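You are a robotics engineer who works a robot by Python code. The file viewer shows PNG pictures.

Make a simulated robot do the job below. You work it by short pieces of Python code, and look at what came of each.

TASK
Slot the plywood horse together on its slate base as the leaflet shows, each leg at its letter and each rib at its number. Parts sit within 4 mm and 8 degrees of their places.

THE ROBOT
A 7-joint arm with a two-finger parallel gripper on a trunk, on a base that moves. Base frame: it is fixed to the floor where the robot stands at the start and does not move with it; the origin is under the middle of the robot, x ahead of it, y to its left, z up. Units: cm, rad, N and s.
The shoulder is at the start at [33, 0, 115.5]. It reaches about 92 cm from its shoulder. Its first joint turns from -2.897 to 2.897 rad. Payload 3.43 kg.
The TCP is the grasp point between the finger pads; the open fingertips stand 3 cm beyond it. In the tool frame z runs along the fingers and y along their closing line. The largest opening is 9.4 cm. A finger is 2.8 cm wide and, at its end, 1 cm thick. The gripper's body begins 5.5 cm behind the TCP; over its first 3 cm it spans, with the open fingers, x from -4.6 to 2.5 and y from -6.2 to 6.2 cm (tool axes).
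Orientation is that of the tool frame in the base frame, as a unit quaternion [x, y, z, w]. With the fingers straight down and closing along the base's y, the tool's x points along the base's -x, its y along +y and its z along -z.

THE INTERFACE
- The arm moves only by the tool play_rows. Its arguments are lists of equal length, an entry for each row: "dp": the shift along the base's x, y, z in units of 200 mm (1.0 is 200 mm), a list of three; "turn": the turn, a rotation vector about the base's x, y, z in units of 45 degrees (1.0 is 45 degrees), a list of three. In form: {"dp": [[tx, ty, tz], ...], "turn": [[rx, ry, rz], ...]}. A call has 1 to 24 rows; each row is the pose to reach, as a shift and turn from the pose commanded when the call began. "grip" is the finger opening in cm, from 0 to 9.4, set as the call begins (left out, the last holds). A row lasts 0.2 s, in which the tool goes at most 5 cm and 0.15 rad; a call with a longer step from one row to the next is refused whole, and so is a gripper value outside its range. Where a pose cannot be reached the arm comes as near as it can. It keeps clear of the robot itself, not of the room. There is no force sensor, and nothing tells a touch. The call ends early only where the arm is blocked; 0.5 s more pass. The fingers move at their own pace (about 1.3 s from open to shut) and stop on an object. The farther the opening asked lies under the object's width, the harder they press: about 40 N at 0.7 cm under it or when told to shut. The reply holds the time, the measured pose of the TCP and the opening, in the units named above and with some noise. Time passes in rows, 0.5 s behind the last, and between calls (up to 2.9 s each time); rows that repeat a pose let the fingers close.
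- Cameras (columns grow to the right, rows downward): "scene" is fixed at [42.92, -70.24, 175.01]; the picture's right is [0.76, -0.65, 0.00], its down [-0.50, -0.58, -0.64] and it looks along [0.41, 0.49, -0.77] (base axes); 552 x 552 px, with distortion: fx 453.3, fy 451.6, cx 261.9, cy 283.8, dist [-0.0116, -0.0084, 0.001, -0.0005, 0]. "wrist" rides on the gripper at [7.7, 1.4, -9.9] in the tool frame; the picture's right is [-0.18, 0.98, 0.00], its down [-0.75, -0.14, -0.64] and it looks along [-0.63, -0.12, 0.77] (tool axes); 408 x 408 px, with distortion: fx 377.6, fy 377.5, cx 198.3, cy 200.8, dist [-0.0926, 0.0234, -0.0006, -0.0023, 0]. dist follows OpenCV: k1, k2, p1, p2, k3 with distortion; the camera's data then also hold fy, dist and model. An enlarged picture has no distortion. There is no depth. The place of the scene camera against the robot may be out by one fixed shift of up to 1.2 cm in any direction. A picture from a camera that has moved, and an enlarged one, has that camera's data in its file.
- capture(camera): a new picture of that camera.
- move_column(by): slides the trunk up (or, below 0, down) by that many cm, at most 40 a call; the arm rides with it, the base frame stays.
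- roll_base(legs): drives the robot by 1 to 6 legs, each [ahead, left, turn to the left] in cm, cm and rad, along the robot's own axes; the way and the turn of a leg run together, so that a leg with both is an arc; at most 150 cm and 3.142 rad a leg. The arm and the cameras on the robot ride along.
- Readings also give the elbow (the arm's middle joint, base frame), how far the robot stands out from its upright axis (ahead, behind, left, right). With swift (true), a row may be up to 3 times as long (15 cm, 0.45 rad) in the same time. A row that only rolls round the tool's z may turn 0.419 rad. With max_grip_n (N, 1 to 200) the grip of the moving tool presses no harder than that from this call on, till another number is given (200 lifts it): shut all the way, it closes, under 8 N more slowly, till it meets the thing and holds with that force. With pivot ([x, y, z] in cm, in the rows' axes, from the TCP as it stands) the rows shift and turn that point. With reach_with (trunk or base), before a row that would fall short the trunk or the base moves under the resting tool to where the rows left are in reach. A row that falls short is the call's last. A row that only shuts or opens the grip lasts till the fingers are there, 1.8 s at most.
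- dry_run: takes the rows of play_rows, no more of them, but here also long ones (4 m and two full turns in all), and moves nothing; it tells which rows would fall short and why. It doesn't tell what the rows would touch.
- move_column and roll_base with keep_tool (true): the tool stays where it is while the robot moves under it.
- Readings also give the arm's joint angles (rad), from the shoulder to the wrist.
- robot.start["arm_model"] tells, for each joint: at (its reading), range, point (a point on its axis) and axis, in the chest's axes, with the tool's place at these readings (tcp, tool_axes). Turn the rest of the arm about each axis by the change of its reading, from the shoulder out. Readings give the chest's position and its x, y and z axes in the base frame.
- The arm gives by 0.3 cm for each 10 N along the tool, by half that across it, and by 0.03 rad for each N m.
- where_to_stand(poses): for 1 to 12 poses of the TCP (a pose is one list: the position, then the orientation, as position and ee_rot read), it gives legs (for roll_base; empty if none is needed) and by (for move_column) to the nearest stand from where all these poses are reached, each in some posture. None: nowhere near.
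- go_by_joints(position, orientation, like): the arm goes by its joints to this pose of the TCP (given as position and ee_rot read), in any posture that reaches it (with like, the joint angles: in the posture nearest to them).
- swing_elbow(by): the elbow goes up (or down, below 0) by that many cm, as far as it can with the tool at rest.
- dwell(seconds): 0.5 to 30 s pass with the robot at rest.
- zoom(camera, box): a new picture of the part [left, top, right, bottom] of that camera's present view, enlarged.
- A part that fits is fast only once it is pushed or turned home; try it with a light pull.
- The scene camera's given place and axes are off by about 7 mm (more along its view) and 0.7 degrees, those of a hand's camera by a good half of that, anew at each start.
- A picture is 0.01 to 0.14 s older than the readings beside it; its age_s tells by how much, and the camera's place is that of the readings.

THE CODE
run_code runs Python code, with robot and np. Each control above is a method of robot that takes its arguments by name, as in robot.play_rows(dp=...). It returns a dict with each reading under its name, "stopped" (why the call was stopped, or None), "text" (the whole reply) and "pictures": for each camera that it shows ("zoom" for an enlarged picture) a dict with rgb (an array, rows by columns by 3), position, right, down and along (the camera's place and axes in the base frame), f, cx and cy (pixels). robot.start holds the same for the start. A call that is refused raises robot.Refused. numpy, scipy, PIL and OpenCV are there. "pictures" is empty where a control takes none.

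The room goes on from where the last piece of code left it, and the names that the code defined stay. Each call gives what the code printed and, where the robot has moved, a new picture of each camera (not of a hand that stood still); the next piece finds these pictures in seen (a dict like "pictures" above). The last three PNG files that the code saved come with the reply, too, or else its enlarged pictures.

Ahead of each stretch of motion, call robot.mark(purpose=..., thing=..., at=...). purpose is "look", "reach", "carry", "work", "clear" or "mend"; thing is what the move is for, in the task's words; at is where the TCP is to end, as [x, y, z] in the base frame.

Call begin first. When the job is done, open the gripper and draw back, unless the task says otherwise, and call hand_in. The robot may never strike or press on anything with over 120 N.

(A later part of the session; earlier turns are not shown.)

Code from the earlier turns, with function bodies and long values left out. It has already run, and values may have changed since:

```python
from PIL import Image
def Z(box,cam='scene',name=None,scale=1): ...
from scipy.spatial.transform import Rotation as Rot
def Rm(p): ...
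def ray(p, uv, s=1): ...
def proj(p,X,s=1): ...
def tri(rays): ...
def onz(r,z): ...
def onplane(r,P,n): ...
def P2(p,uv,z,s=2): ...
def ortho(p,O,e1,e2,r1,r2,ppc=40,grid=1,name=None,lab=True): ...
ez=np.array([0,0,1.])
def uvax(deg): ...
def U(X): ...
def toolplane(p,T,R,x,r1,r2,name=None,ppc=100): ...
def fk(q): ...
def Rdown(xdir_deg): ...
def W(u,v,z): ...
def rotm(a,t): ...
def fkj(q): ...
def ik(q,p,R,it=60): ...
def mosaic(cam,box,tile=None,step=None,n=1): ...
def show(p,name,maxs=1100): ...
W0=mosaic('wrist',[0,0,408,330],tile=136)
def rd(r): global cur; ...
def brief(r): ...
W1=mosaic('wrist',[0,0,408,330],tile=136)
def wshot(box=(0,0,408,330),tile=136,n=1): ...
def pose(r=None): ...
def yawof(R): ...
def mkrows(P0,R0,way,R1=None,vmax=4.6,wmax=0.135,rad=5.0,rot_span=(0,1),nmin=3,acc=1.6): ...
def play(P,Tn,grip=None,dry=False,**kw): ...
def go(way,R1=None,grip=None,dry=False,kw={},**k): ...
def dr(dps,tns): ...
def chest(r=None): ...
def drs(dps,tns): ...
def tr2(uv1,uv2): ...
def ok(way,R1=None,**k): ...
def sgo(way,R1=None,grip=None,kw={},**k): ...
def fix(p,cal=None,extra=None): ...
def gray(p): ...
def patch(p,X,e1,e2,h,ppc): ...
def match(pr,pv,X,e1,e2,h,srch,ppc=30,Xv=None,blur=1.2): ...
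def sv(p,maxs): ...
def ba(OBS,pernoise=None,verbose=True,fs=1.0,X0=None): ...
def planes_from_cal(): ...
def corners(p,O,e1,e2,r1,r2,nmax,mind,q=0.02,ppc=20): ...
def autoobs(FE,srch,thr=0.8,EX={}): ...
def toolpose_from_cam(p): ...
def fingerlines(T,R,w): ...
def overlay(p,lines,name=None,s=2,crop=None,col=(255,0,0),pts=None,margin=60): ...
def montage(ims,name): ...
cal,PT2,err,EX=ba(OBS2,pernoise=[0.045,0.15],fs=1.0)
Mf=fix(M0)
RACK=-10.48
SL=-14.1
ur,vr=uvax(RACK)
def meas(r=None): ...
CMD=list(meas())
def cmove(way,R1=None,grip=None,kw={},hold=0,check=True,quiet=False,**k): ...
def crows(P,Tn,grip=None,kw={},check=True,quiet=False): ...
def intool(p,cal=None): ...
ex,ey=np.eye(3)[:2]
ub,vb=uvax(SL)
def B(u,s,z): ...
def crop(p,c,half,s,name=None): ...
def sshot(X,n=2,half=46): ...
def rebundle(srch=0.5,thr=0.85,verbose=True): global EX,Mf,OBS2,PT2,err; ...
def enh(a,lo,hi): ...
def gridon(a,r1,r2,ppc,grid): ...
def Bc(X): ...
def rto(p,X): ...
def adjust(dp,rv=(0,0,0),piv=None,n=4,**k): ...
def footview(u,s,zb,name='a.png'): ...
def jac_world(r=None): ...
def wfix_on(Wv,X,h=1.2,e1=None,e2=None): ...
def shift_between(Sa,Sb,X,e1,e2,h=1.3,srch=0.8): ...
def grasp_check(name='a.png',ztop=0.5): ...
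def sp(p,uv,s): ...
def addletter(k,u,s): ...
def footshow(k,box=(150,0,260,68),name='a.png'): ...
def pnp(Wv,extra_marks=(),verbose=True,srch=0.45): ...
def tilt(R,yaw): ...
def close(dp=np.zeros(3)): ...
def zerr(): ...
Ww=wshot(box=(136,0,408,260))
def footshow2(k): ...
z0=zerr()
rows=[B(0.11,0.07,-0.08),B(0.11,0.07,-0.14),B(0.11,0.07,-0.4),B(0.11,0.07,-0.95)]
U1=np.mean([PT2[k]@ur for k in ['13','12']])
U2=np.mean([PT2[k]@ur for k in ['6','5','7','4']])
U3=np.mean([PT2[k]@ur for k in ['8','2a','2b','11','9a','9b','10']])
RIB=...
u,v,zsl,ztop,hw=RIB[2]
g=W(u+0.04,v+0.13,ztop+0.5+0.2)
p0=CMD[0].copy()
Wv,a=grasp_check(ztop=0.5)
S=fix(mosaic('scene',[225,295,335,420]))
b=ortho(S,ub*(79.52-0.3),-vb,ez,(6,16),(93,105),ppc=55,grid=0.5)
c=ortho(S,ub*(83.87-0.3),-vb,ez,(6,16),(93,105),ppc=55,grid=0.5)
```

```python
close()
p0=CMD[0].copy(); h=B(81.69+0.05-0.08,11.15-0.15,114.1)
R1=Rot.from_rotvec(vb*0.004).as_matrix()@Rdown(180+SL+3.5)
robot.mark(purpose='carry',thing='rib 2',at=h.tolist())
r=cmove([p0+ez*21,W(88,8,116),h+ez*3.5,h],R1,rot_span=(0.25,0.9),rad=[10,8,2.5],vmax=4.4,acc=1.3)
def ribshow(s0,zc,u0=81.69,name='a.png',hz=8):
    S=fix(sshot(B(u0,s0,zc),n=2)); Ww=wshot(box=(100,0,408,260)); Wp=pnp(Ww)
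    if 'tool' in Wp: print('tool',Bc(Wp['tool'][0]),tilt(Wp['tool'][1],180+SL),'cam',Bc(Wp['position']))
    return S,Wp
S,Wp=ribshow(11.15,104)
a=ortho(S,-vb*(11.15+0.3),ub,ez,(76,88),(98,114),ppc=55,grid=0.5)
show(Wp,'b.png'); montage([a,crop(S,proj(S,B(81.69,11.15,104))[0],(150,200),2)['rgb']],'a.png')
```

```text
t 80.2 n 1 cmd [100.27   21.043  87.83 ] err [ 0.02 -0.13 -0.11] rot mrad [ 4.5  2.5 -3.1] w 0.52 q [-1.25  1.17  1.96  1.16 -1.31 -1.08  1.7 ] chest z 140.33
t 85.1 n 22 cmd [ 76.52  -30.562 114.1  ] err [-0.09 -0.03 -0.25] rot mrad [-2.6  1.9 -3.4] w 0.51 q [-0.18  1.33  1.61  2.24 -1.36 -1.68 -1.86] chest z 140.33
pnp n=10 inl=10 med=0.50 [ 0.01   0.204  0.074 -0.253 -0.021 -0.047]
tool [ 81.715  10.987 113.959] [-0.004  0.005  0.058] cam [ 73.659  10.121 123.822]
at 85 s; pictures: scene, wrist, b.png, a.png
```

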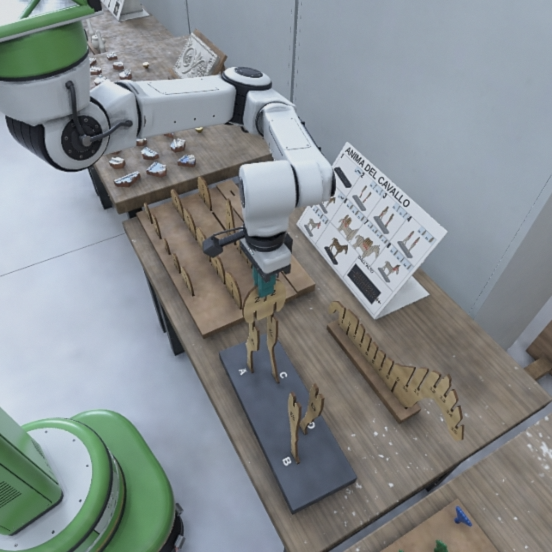

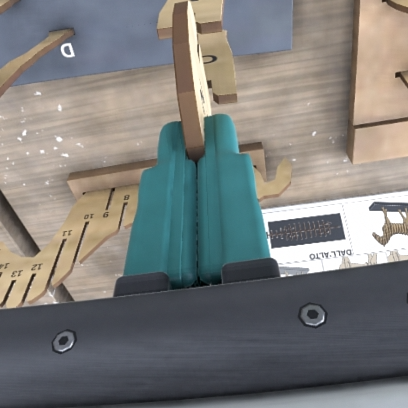

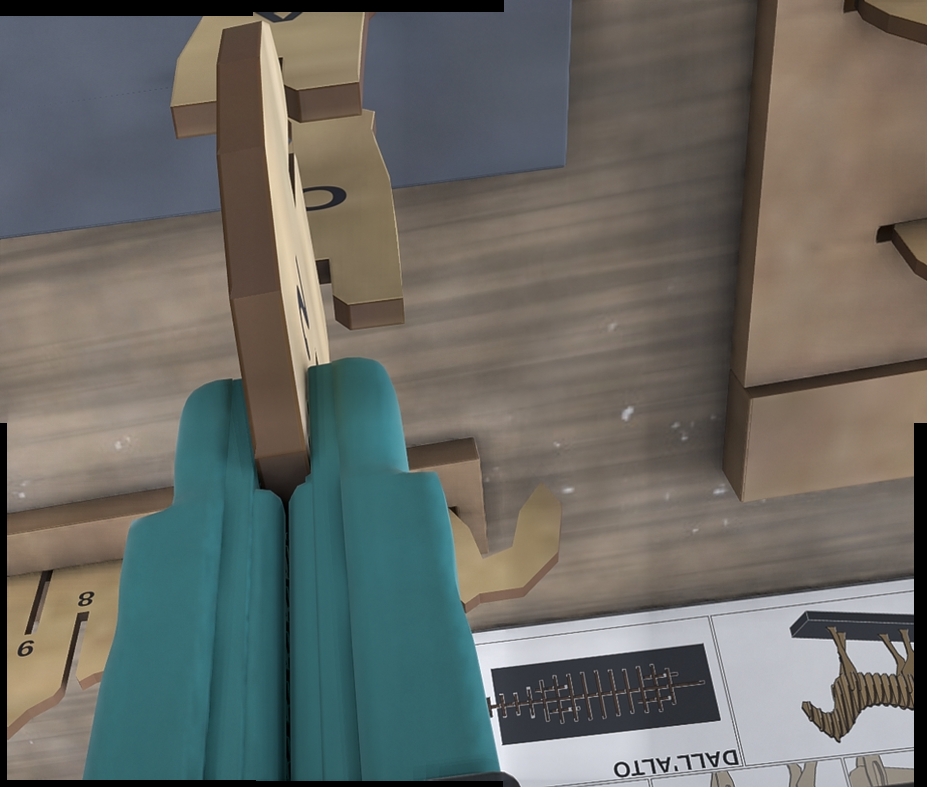

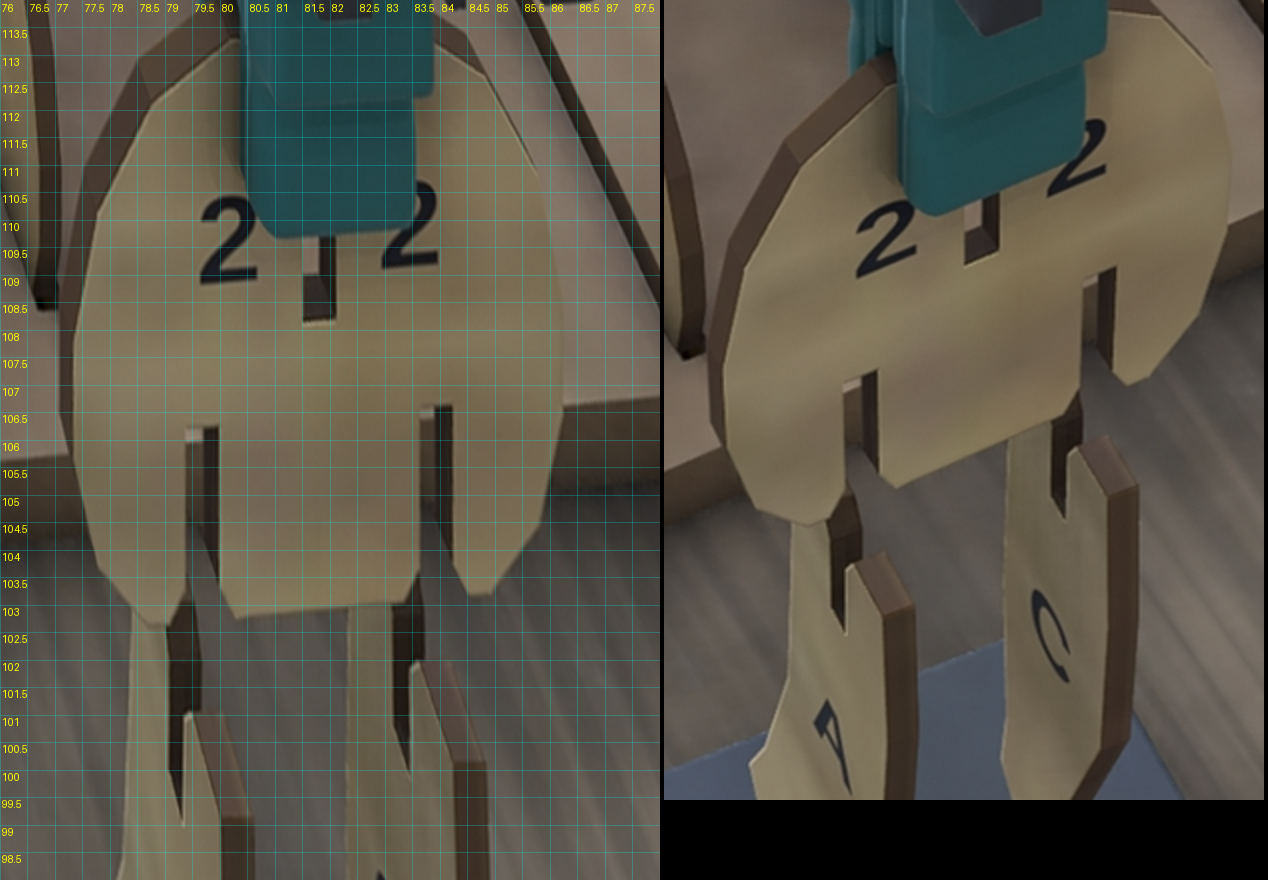

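```python
a=ortho(Wp,ez*102.08,-vb,ub,(8,14.5),(78,86),ppc=110,grid=0.25)
q=intool(Ww if False else dict(Wp))
Tt,Rt_=Wp['tool']
b=ortho(Wp,Tt+Rt_[:,1]*0.3,-Rt_[:,0],-Rt_[:,2],(-6,3),(-12,1),ppc=68,grid=0.5)
montage([a,b],'a.png')
```

```text
at 85 s; pictures: a.png
```

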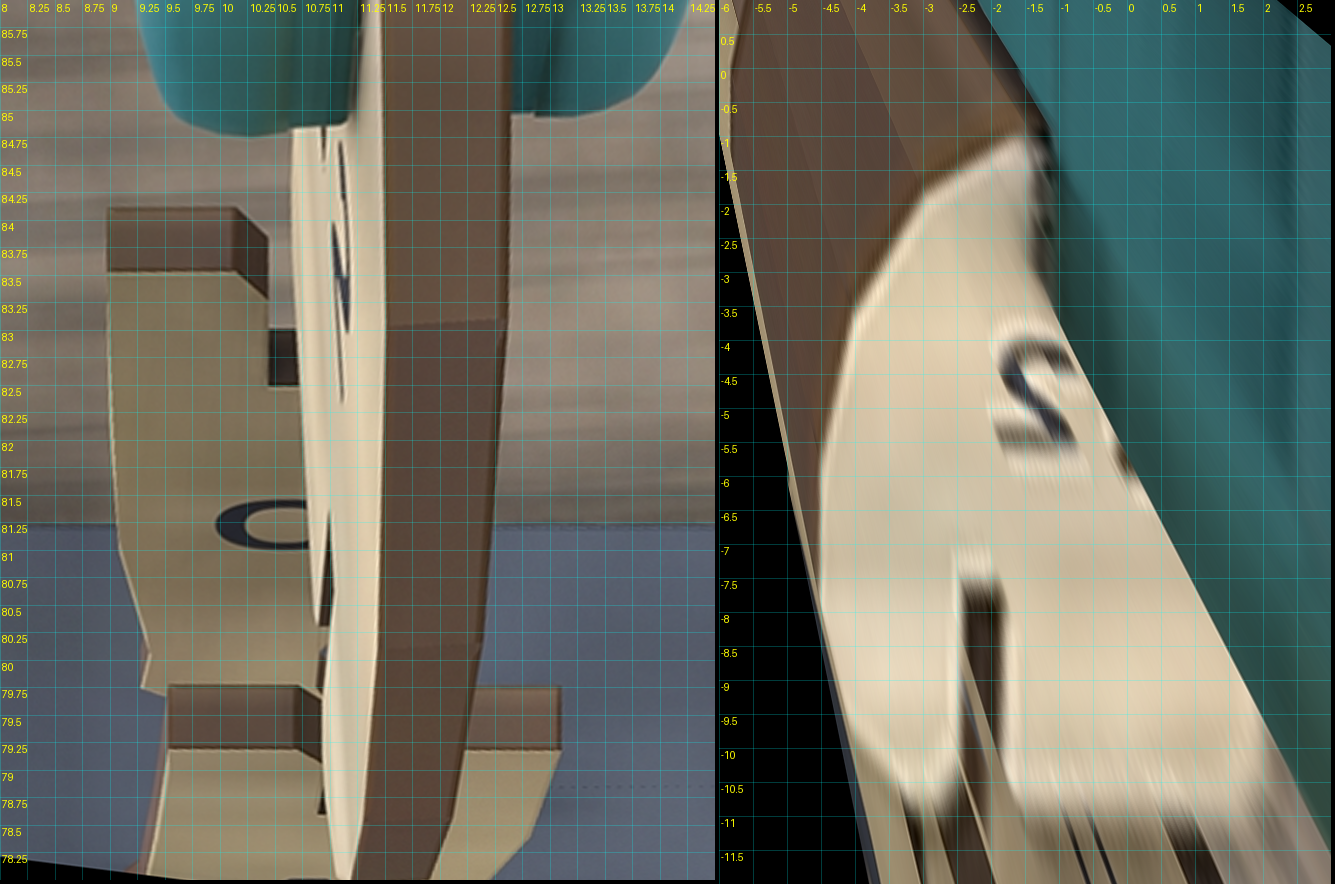

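```python
robot.mark(purpose='carry',thing='rib 2',at=(CMD[0]-ez*7.1).tolist())
z0=zerr()
rows=[B(-0.06,0,-0.4),B(-0.06,0,-0.9),B(-0.06,0,-1.4),B(-0.06,0,-1.9)]
r=crows(rows,[[0,0,0],[0,0,0],[0,0,-0.012],[0,0,-0.03]])
if zerr()<z0+0.25:
    rows=[-ez*z for z in (0.9,2.2,3.6,4.6,5.25)]
    r=crows(rows,[[0,0,-0.02]]+[[0,0,-0.029]]*4)
S=fix(sshot(B(81.69,11.15,101),n=2))
a=ortho(S,-vb*(11.15+0.3),ub,ez,(76,88),(93,109),ppc=55,grid=0.5)
montage([a,crop(S,proj(S,B(81.69,11.15,101))[0],(150,200),2)['rgb']],'a.png')
```

```text
t 86.4 n 4 cmd [ 76.462 -30.548 112.2  ] err [-0.17 -0.02 -0.11] rot mrad [-0.9  3.9  4.1] w 0.51 q [-0.19  1.31  1.65  2.23 -1.32 -1.66 -1.83] chest z 140.33
STOPPED time: 88.3
position: [76.55, -30.97, 109.48]
ee_rot: [0.12, 0.993, -0.005, -0.001]
width: 0.54
joint angles: [-0.206, 1.267, 1.716, 2.206, -1.243, -1.627, -1.773]
elbow: [93.32, -2.04, 128.74]
joints allow a turn about the tool's z of: [4.887, -1.396]
trunk travel left (down, up): [-60.2, 0.8]
robot x, y, heading: [25.31, -5.2, -0.007]
stands out: [76.1, 45.0, 31.4, 32.0]
chest position: [58.11, -5.59, 140.5]
chest axes: [[1.0, -0.0047, 0.0], [0.0047, 1.0, -0.0001], [0.0, 0.0001, 1.0]]
stopped in row 5: the arm was blocked; the commanded pose is now the measured one
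!!! time: 88.3
position: [76.55, -30.97, 109.48]
ee_rot: [0.12, 0.993, -0.005, -0.001]
width: 0.54
joint angles: [-0.206, 1.267, 1.716, 2.206, -1.243, -1.627, -1.773]
elbow: [93.32, -2.04, 128.74]
joints allow a turn about the tool's z of: [4.887, -1.396]
trunk travel left (down, up): [-60.2, 0.8]
robot x, y, heading: [25.31, -5.2, -0.007]
stands out: [76.1, 45.0, 31.4, 32.0]
chest position: [58.11, -5.59, 140.5]
chest axes: [[1.0, -0.0047, 0.0], [0.0047, 1.0, -0.0001], [0.0, 0.0001, 1.0]]
stopped in row 5: the arm was blocked; the commanded pose is now the measured one
t 88.3 n 5 cmd [ 76.462 -30.548 106.95 ] err [ 0.06 -0.29  2.48] rot mrad [-10.3  -0.5   2.6] w 0.54 q [-0.21  1.27  1.72  2.21 -1.24 -1.63 -1.77] chest z 140.5
at 88 s; pictures: scene, wrist, a.png
```

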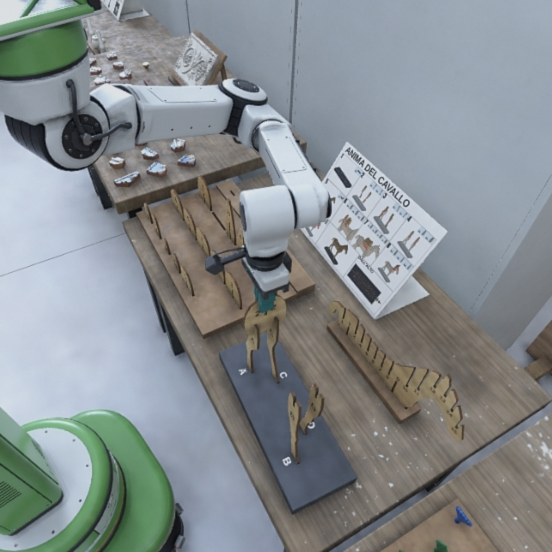

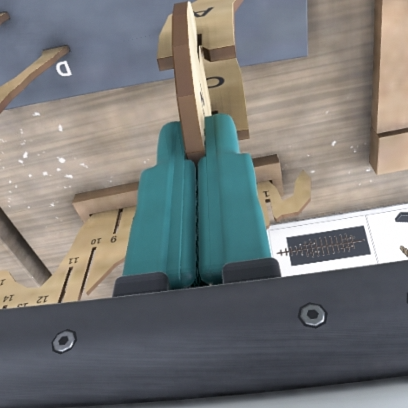

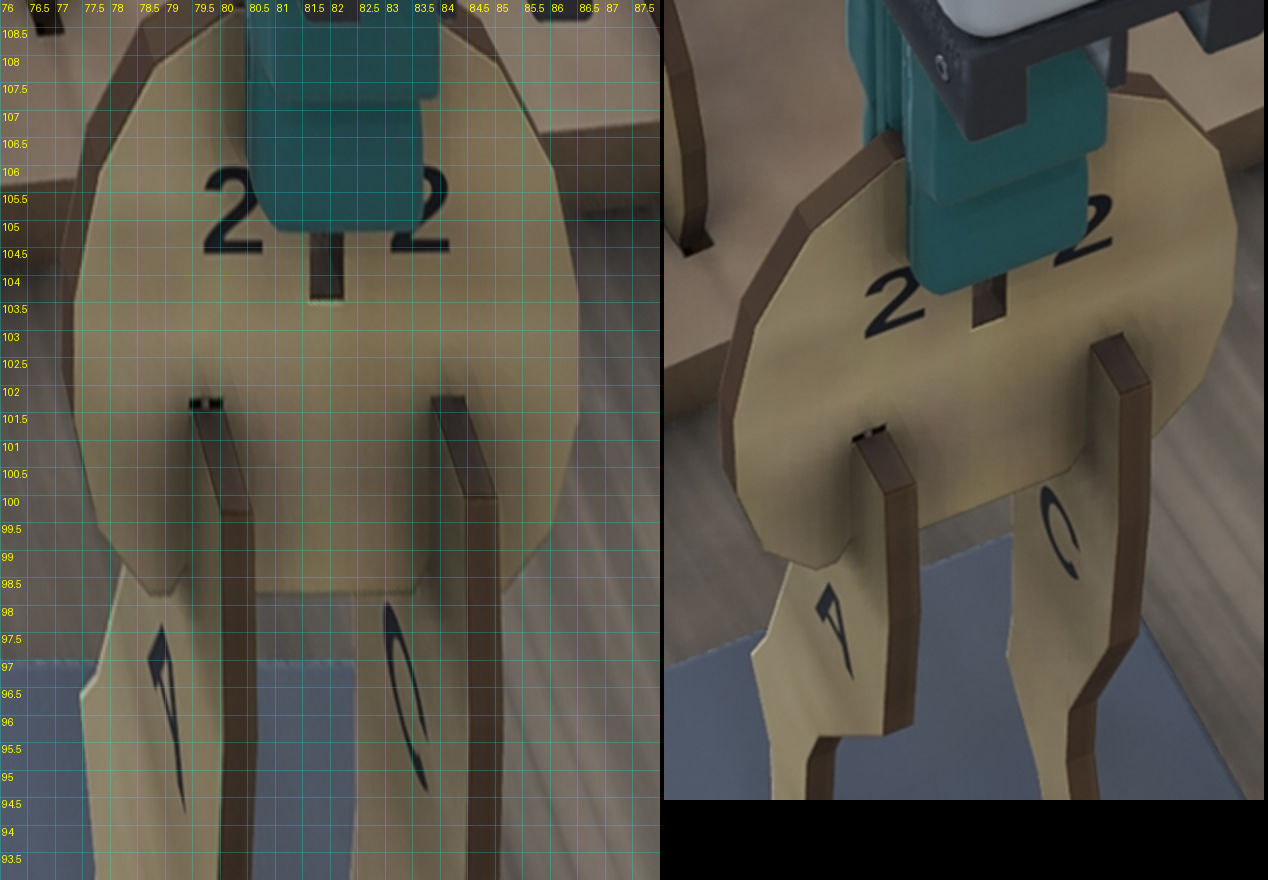

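```python
CMD=list(meas())
Ww=wshot(box=(130,0,290,170),tile=80); q=intool(Ww); Tm,Rm_=meas(); print(Bc(Tm),tilt(Rm_,180+SL))
a=ortho(q,np.array([0,0,Tm[2]-102.08]),-ey,-ex,(-2.5,2.5),(-4,4),ppc=110,grid=0.25)
b=ortho(q,np.array([0,0.3,0]),-ex,-ez,(-6,3),(-12,1),ppc=68,grid=0.5)
montage([a,b],'a.png'); show(Ww,'b.png')
```

```text
[ 81.726  11.267 109.43 ] [-0.01   0.001  0.005]
at 88 s; pictures: a.png, b.png
```

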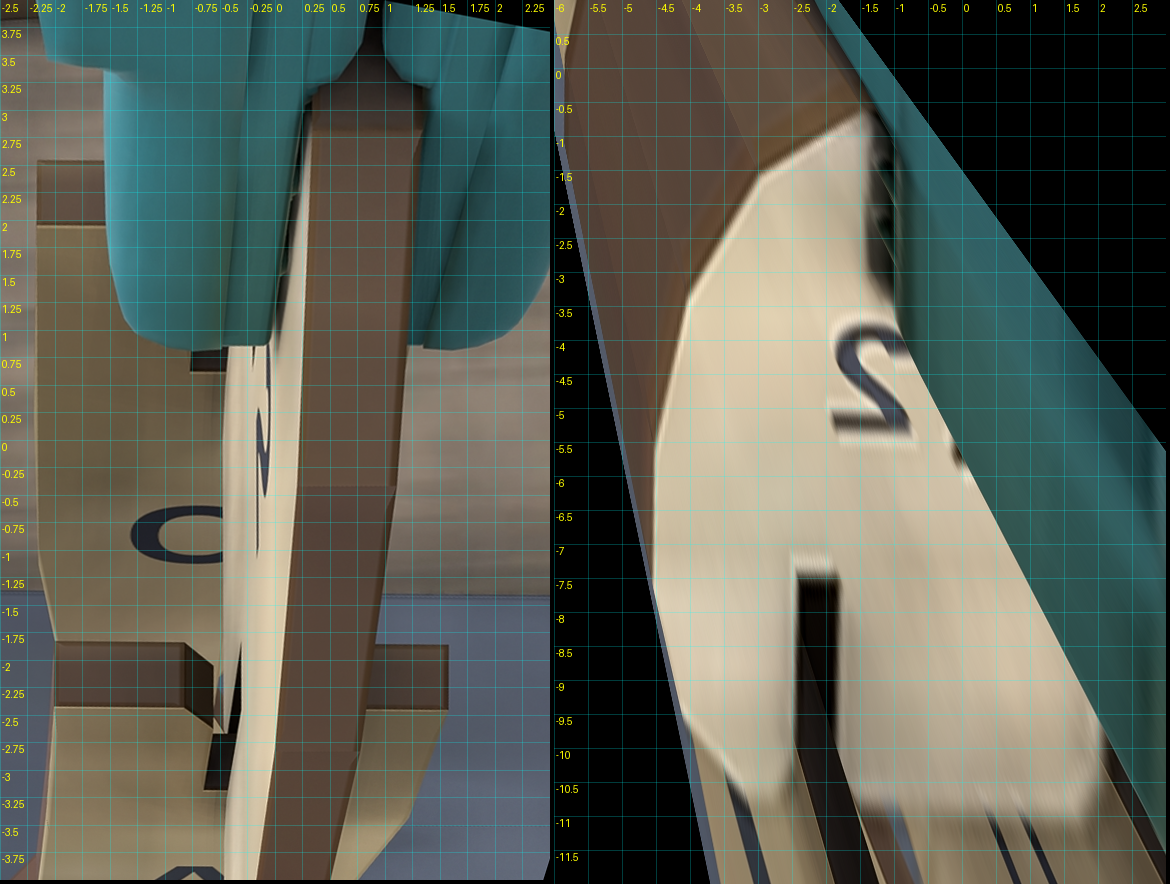

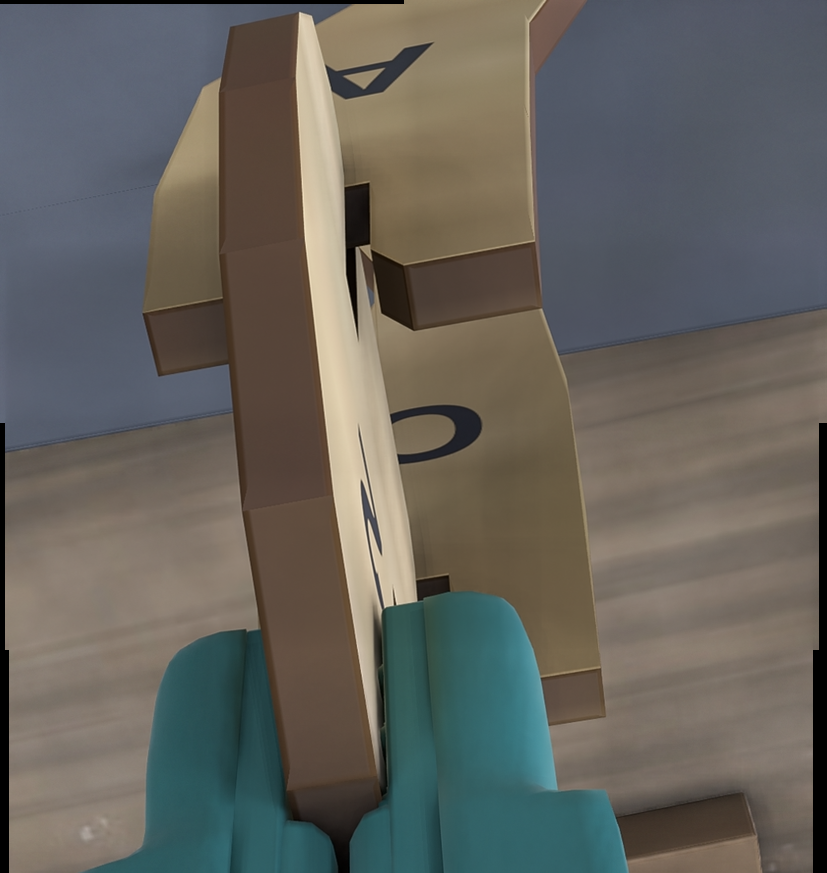

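```python
robot.mark(purpose='mend',thing='rib 2',at=(CMD[0]+B(0,-0.26,-2.6)).tolist())
rows=[B(0,0,0.45),B(0,-0.28,0.6),B(0,-0.28,0.6),B(0,-0.26,0.35),B(0,-0.26,0.2)]
r=crows(rows,np.zeros((5,3)))
def legs_in_tool(z=102.08,yr=(-2.5,2.5),xr=(-4,4)):
    Ww=wshot(box=(130,0,290,170),tile=80); q=intool(Ww); Tm,Rm_=meas(); print(Bc(Tm),tilt(Rm_,180+SL))
    return ortho(q,np.array([0,0,Tm[2]-z]),-ey,-ex,yr,xr,ppc=110,grid=0.25)
montage([legs_in_tool()],'a.png')
```

```text
t 89.7 n 5 cmd [ 76.582 -30.585 109.63 ] err [-0.06  0.15  0.01] rot mrad [2.5 5.3 0.3] w 0.54 q [-0.22  1.27  1.71  2.21 -1.25 -1.63 -1.77] chest z 140.51
[ 81.631  10.88  109.639] [-0.009  0.007  0.005]
at 90 s; pictures: scene, wrist, a.png
```

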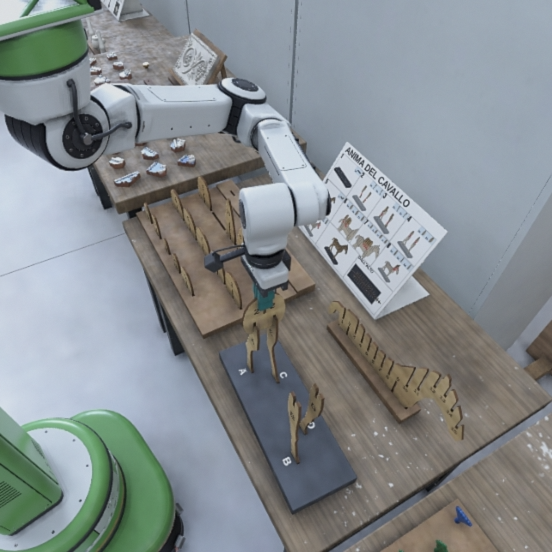

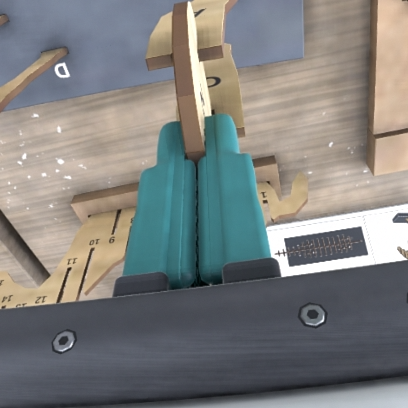

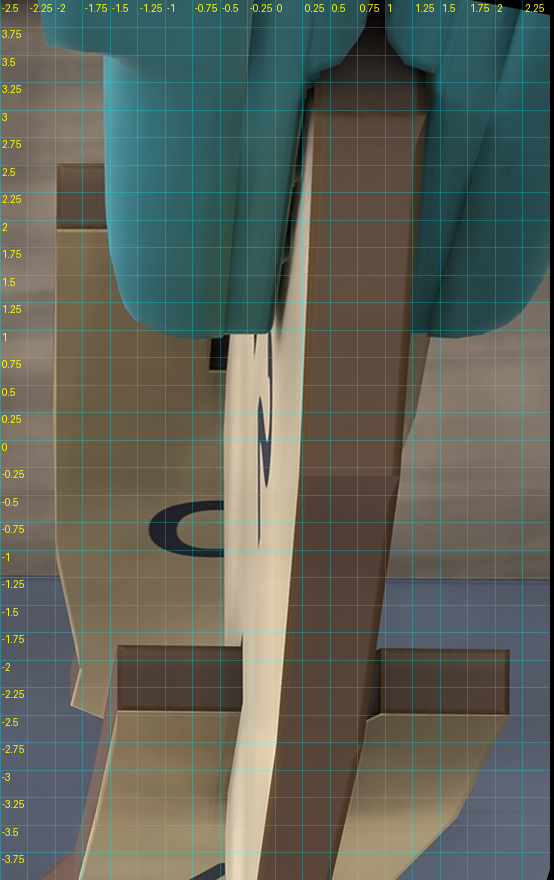

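```python
rows=[B(0,0.11,0),B(0,0.11,-0.1),B(0,0.11,-0.4),B(0,0.11,-0.75)]
r=crows(rows,[[0,0,0.055],[0,0,0.06],[0,0,0.055],[0,0,0.035]])
montage([legs_in_tool()],'a.png')
```

```text
t 91.0 n 4 cmd [ 76.555 -30.692 108.88 ] err [-0.07  0.04  0.04] rot mrad [2.3 4.6 0.5] w 0.54 q [-0.21  1.26  1.73  2.2  -1.24 -1.62 -1.8 ] chest z 140.33
[ 81.648  11.099 108.915] [-0.009  0.006  0.04 ]
at 91 s; pictures: scene, wrist, a.png
```

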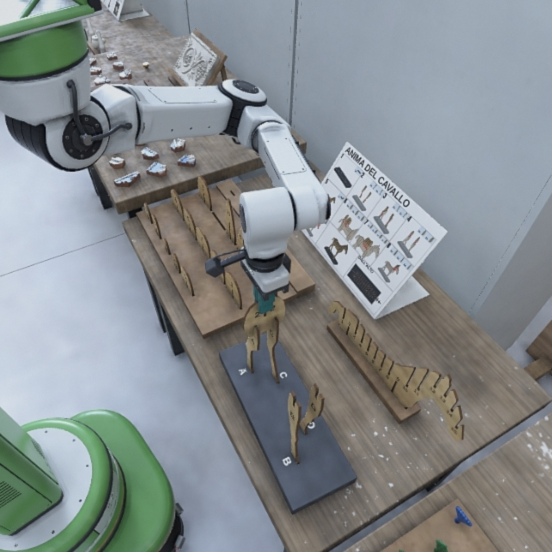

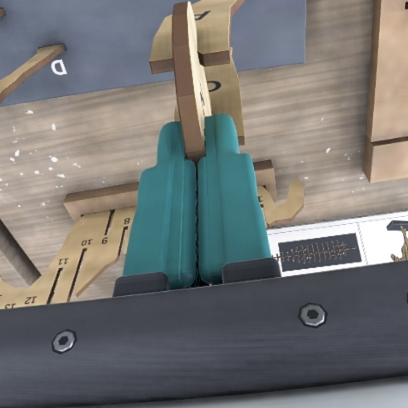

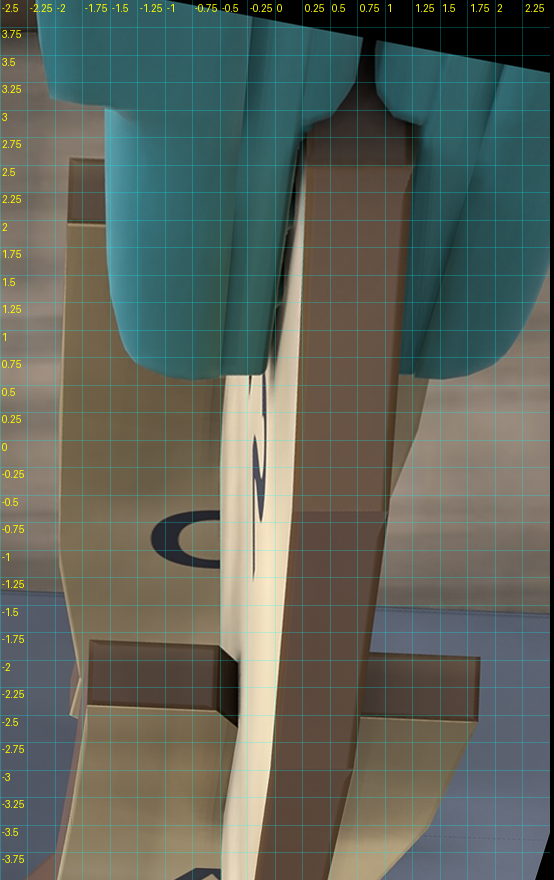

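```python
robot.mark(purpose='work',thing='rib 2',at=(CMD[0]-ez*2.3).tolist())
z0=zerr()
r=adjust(B(0.04,0.04,-1.0),ub*0.006-ez*0.038,n=3)
if zerr()<z0+0.3: r=adjust(-ez*1.3,n=3)
S=fix(sshot(B(81.69,11.15,101),n=2))
a=ortho(S,-vb*(11.15+0.3),ub,ez,(76,88),(93,109),ppc=55,grid=0.5)
montage([a,legs_in_tool()],'a.png')
```

```text
t 92.1 n 3 cmd [ 76.584 -30.74  107.88 ] err [0.01 0.15 0.04] rot mrad [ 0.9  8.4 -1.4] w 0.54 q [-0.22  1.26  1.75  2.19 -1.22 -1.61 -1.76] chest z 140.34
t 93.0 n 3 cmd [ 76.584 -30.74  106.58 ] err [-0.09  0.09  0.2 ] rot mrad [0.8 4.3 2.1] w 0.54 q [-0.22  1.24  1.77  2.18 -1.19 -1.59 -1.75] chest z 140.36
[ 81.659  11.088 106.779] [-0.004  0.005  0.004]
at 93 s; pictures: scene, wrist, a.png
```

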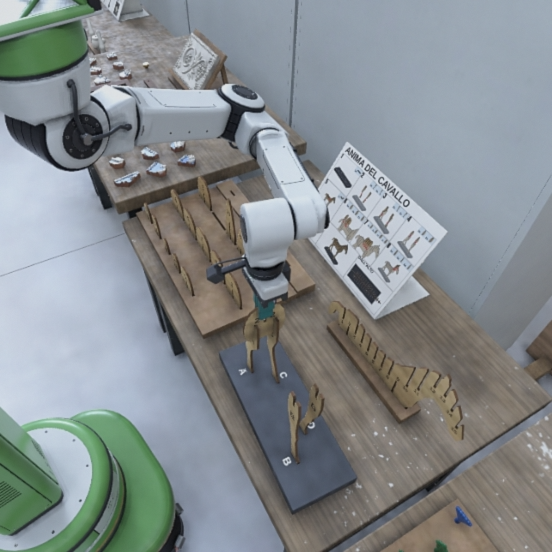

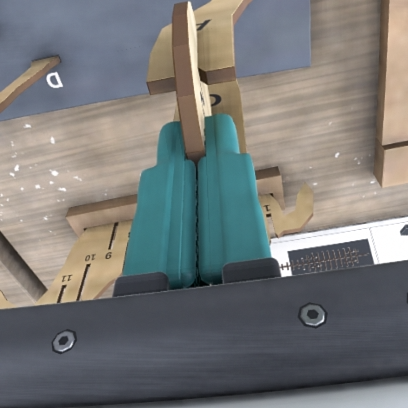

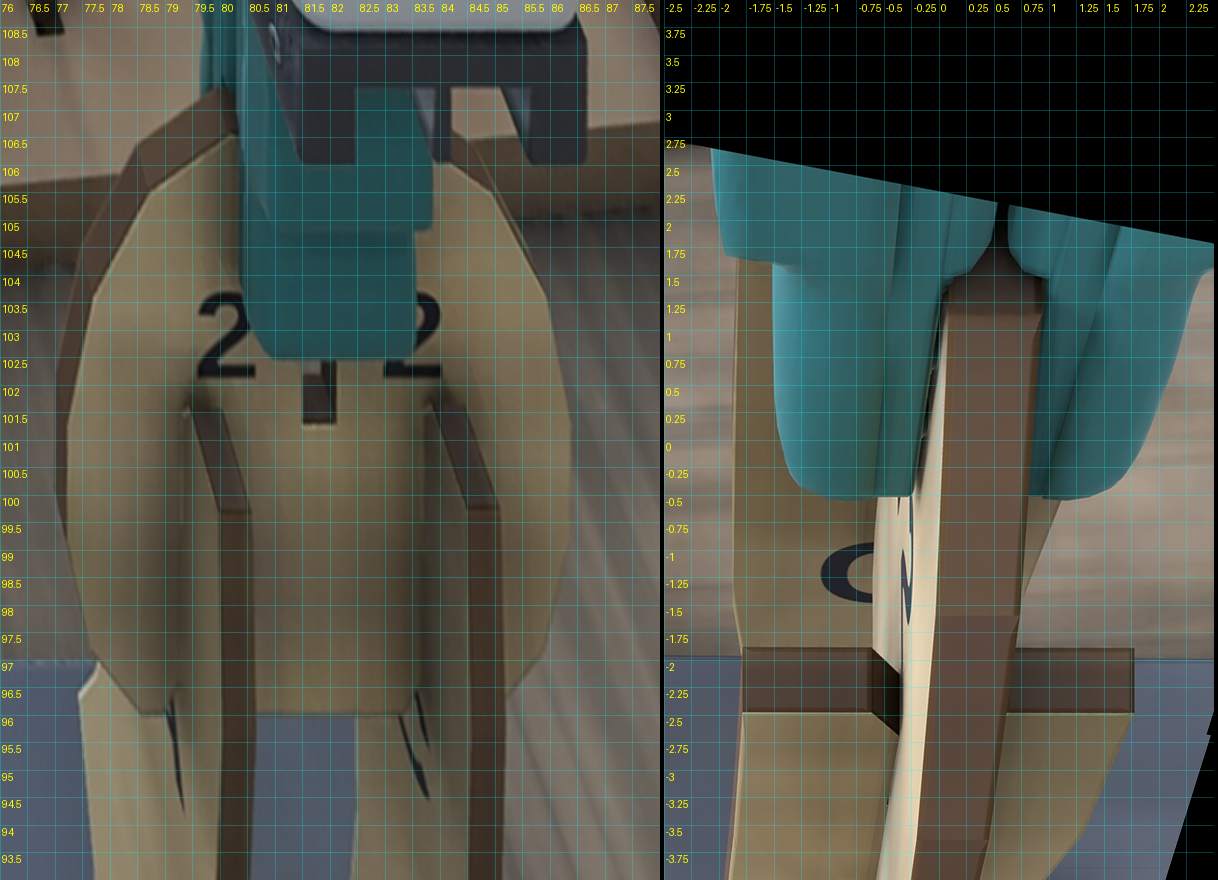

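```python
CMD[0]=CMD[0]+[0.03,0.13,0.17]; CMD[1]=Rot.from_rotvec([0.003,0.003,0]).as_matrix()@CMD[1]
robot.mark(purpose='clear',thing='rib 2',at=(CMD[0]+ez*5).tolist())
r=crows(np.zeros((1,3)),np.zeros((1,3)),grip=2.6)
u,v,zsl,ztop,hw=RIB[9]
g=W(u+0.06,v+0.15,ztop+0.4+0.15); p0=CMD[0].copy()
robot.mark(purpose='reach',thing='rib 9',at=g.tolist())
r=cmove([p0+ez*7,g+ez*17,g],Rdown(90+RACK),rad=[3,8],rot_span=(0.1,0.8))
Wv,a=grasp_check(ztop=0.4)
S=fix(mosaic('scene',[255,370,347,462]))
b=ortho(S,ub*(79.5-0.3),-vb,ez,(25,34),(93,105),ppc=55,grid=0.5); c=ortho(S,ub*(83.87-0.3),-vb,ez,(25,34),(93,105),ppc=55,grid=0.5)
montage([a,b,c],'a.png')
S=fix(sshot(B(81.69,11.15,101),n=2))
ortho(S,-vb*(11.15+0.3),ub,ez,(76,88),(93,109),ppc=55,grid=0.5,name='b.png');
```

```text
t 93.8 n 1 cmd [ 76.614 -30.61  106.75 ] err [-0.06  0.06 -0.16] rot mrad [-2.8  2.4  1.6] w 2.66 q [-0.22  1.24  1.78  2.18 -1.19 -1.59 -1.75] chest z 140.34
t 98.1 n 19 cmd [96.965  3.064 90.55 ] err [-0.   -0.19 -0.18] rot mrad [ 4.3  4.8 -1.8] w 2.66 q [-1.11  1.22  2.06  1.61 -1.16 -1.13  1.07] chest z 140.76
at 98 s; pictures: scene, wrist, a.png, b.png
```

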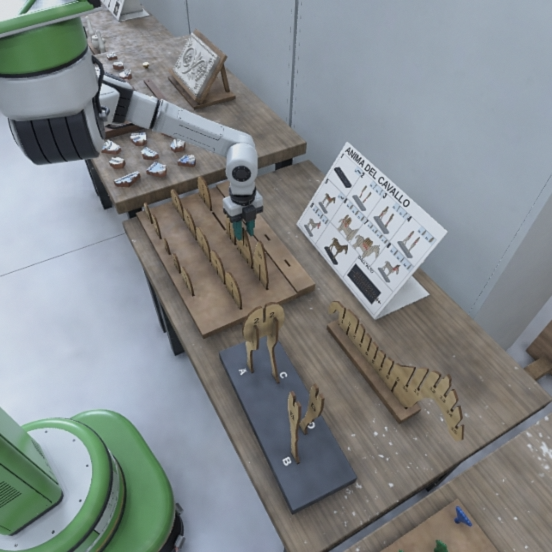

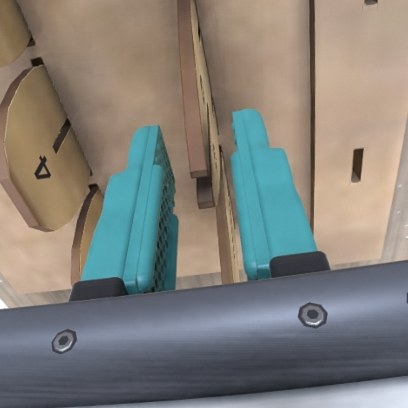

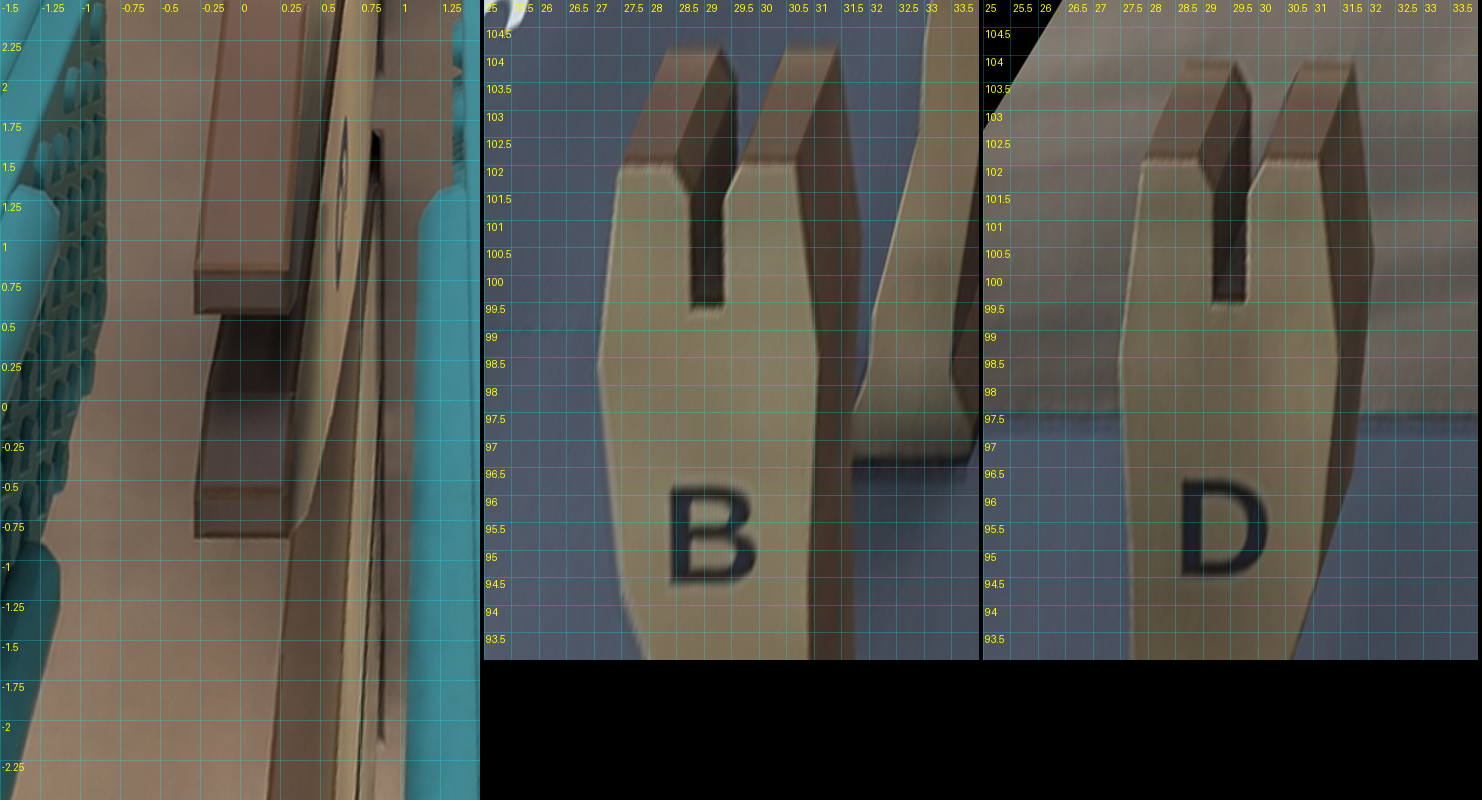

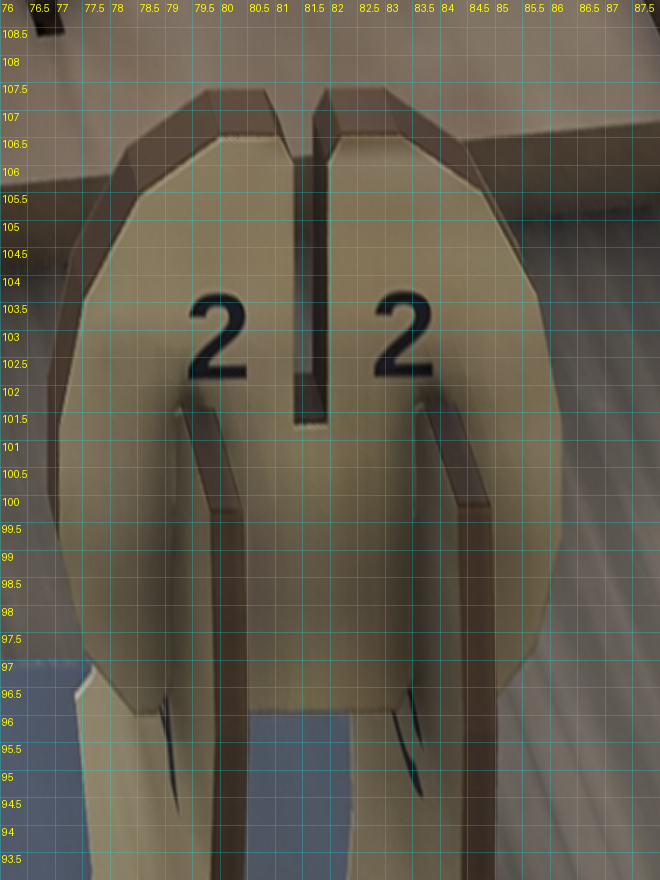

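```python
close()
p0=CMD[0].copy(); h=B(81.47,29.08,116.8)
R1=Rot.from_rotvec(vb*0.004).as_matrix()@Rdown(180+SL-3.2)
robot.mark(purpose='carry',thing='rib 9',at=h.tolist())
r=cmove([p0+ez*20,W(94,-18,119),h+ez*4,h],R1,rot_span=(0.28,0.88),rad=[9,8,2.5],vmax=4.4,acc=1.3)
S=fix(sshot(B(81.69,29.26,104),n=2))
a=ortho(S,-vb*(29.26+0.3),ub,ez,(76,88),(98,114),ppc=55,grid=0.5)
montage([a,legs_in_tool()],'a.png')
```

```text
t 99.1 n 1 cmd [96.965  3.064 90.55 ] err [-0.03 -0.24 -0.18] rot mrad [ 4.3  4.7 -1.8] w 0.53 q [-1.11  1.22  2.06  1.61 -1.16 -1.14  1.07] chest z 140.76
t 104.0 n 22 cmd [ 71.931 -48.051 116.8  ] err [-0.11 -0.03 -0.14] rot mrad [3.1 5.3 1.6] w 0.5 q [ 0.34  1.38  1.48  1.78 -1.41 -1.69 -1.81] chest z 140.4
[ 81.373  29.131 116.665] [ 0.001  0.01  -0.054]
at 104 s; pictures: scene, wrist, a.png
```

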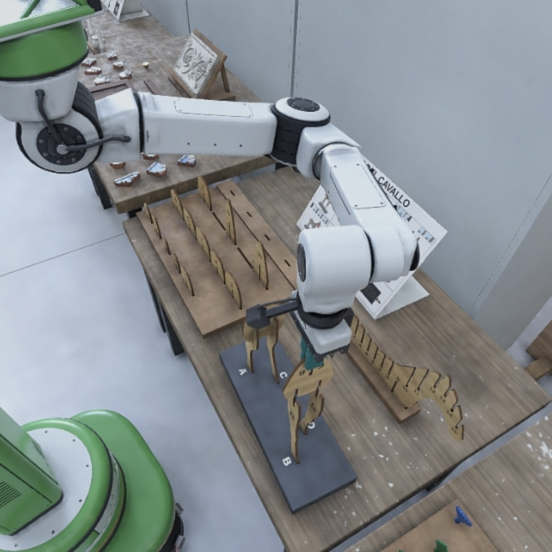

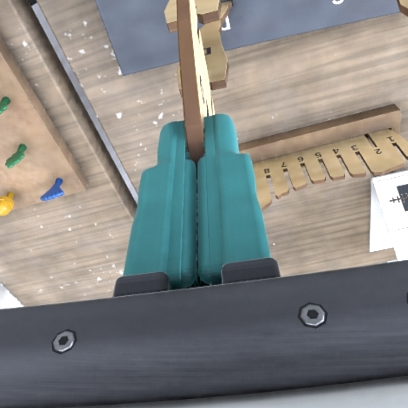

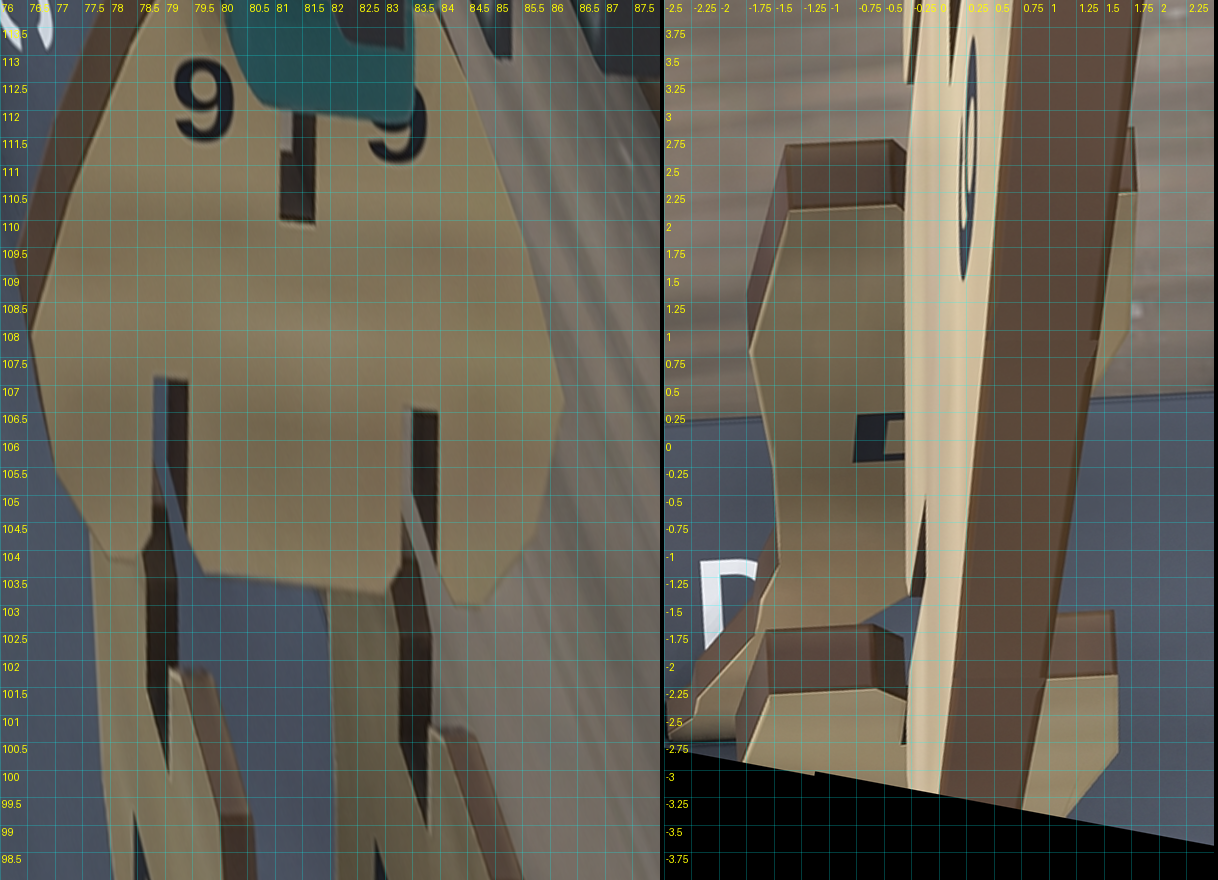

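```python
robot.mark(purpose='carry',thing='rib 9',at=(CMD[0]-ez*7).tolist())
z0=zerr()
rows=[B(0.22,0.15,-0.3),B(0.22,0.15,-0.7),B(0.22,0.15,-1.3),B(0.22,0.15,-1.9)]
r=crows(rows,np.zeros((4,3)))
if zerr()<z0+0.25: r=adjust(-ez*2.1,n=3)
montage([legs_in_tool()],'a.png')
```

```text
t 105.5 n 4 cmd [ 72.108 -48.25  114.9  ] err [-0.03 -0.04 -0.04] rot mrad [2.  5.9 0.2] w 0.5 q [ 0.34  1.36  1.52  1.76 -1.38 -1.66 -1.79] chest z 140.86
t 106.4 n 3 cmd [ 72.108 -48.25  112.8  ] err [-0.06  0.06 -0.04] rot mrad [1.8 5.9 1.1] w 0.5 q [ 0.33  1.32  1.55  1.76 -1.34 -1.64 -1.78] chest z 140.86
[ 81.617  29.19  112.756] [ 0.     0.01  -0.055]
at 106 s; pictures: scene, wrist, a.png
```

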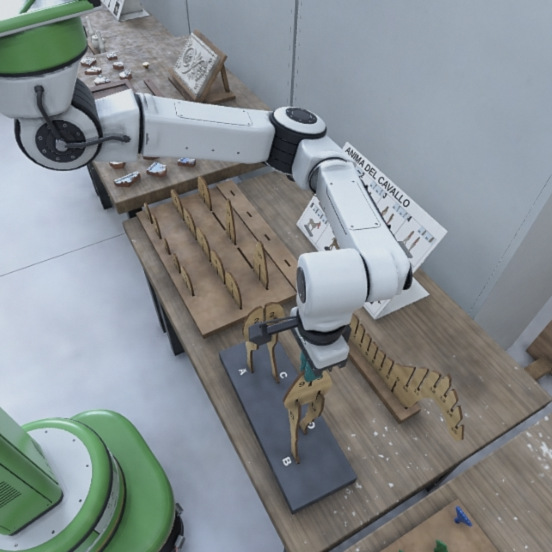

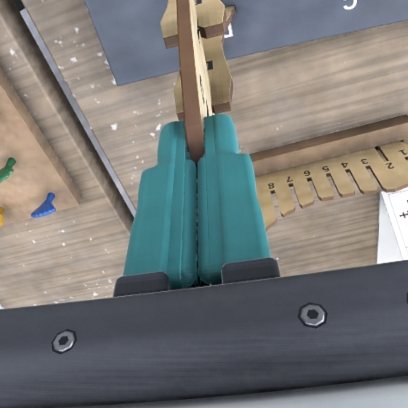

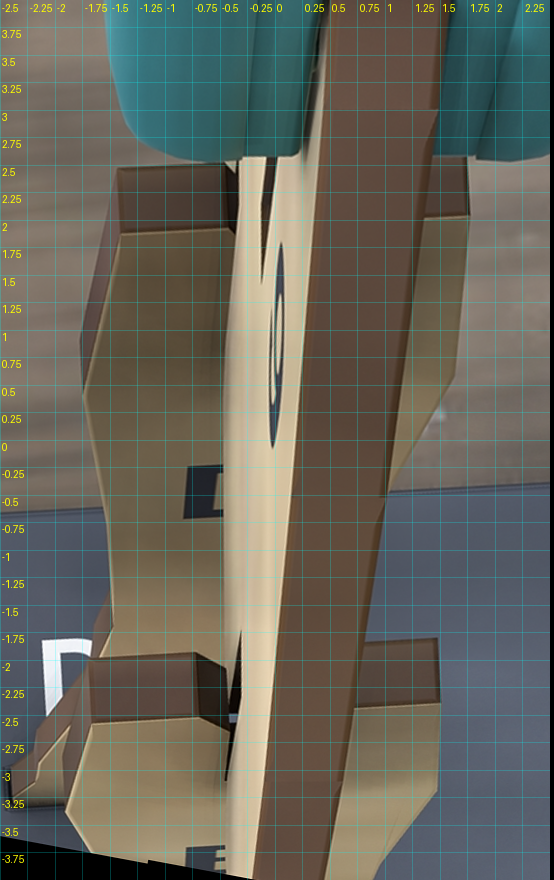

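```python
z0=zerr()
r=crows([B(0,0.08,-0.3),B(0,0.08,-0.7),B(0,0.08,-1.15)],[[0,0,0],[0,0,0],[0,0,0.015]])
if zerr()<z0+0.25:
    robot.mark(purpose='work',thing='rib 9',at=(CMD[0]-ez*2.1).tolist())
    r=crows([B(0,0.02,-0.4),B(0,0.04,-1.0),B(0,0.04,-1.6),B(0,0.04,-2.1)],[[0,0,0.03]]+[[0,0,0.04]]*3)
S=fix(sshot(B(81.69,29.3,101),n=2))
a=ortho(S,-vb*(29.34+0.3),ub,ez,(76,88),(93,109),ppc=55,grid=0.5)
montage([a,legs_in_tool()],'a.png')
```

```text
t 107.4 n 3 cmd [ 72.088 -48.328 111.65 ] err [-0.27 -0.01 -0.12] rot mrad [2.6 3.  1. ] w 0.5 q [ 0.34  1.31  1.56  1.75 -1.32 -1.62 -1.8 ] chest z 140.86
t 108.4 n 4 cmd [ 72.079 -48.367 109.55 ] err [-0.28 -0.06  0.12] rot mrad [ 1.2  1.6 -4.7] w 0.5 q [ 0.33  1.27  1.58  1.74 -1.28 -1.61 -1.82] chest z 140.87
[ 81.432  29.477 109.665] [ 0.001  0.006 -0.006]
at 108 s; pictures: scene, wrist, a.png
```

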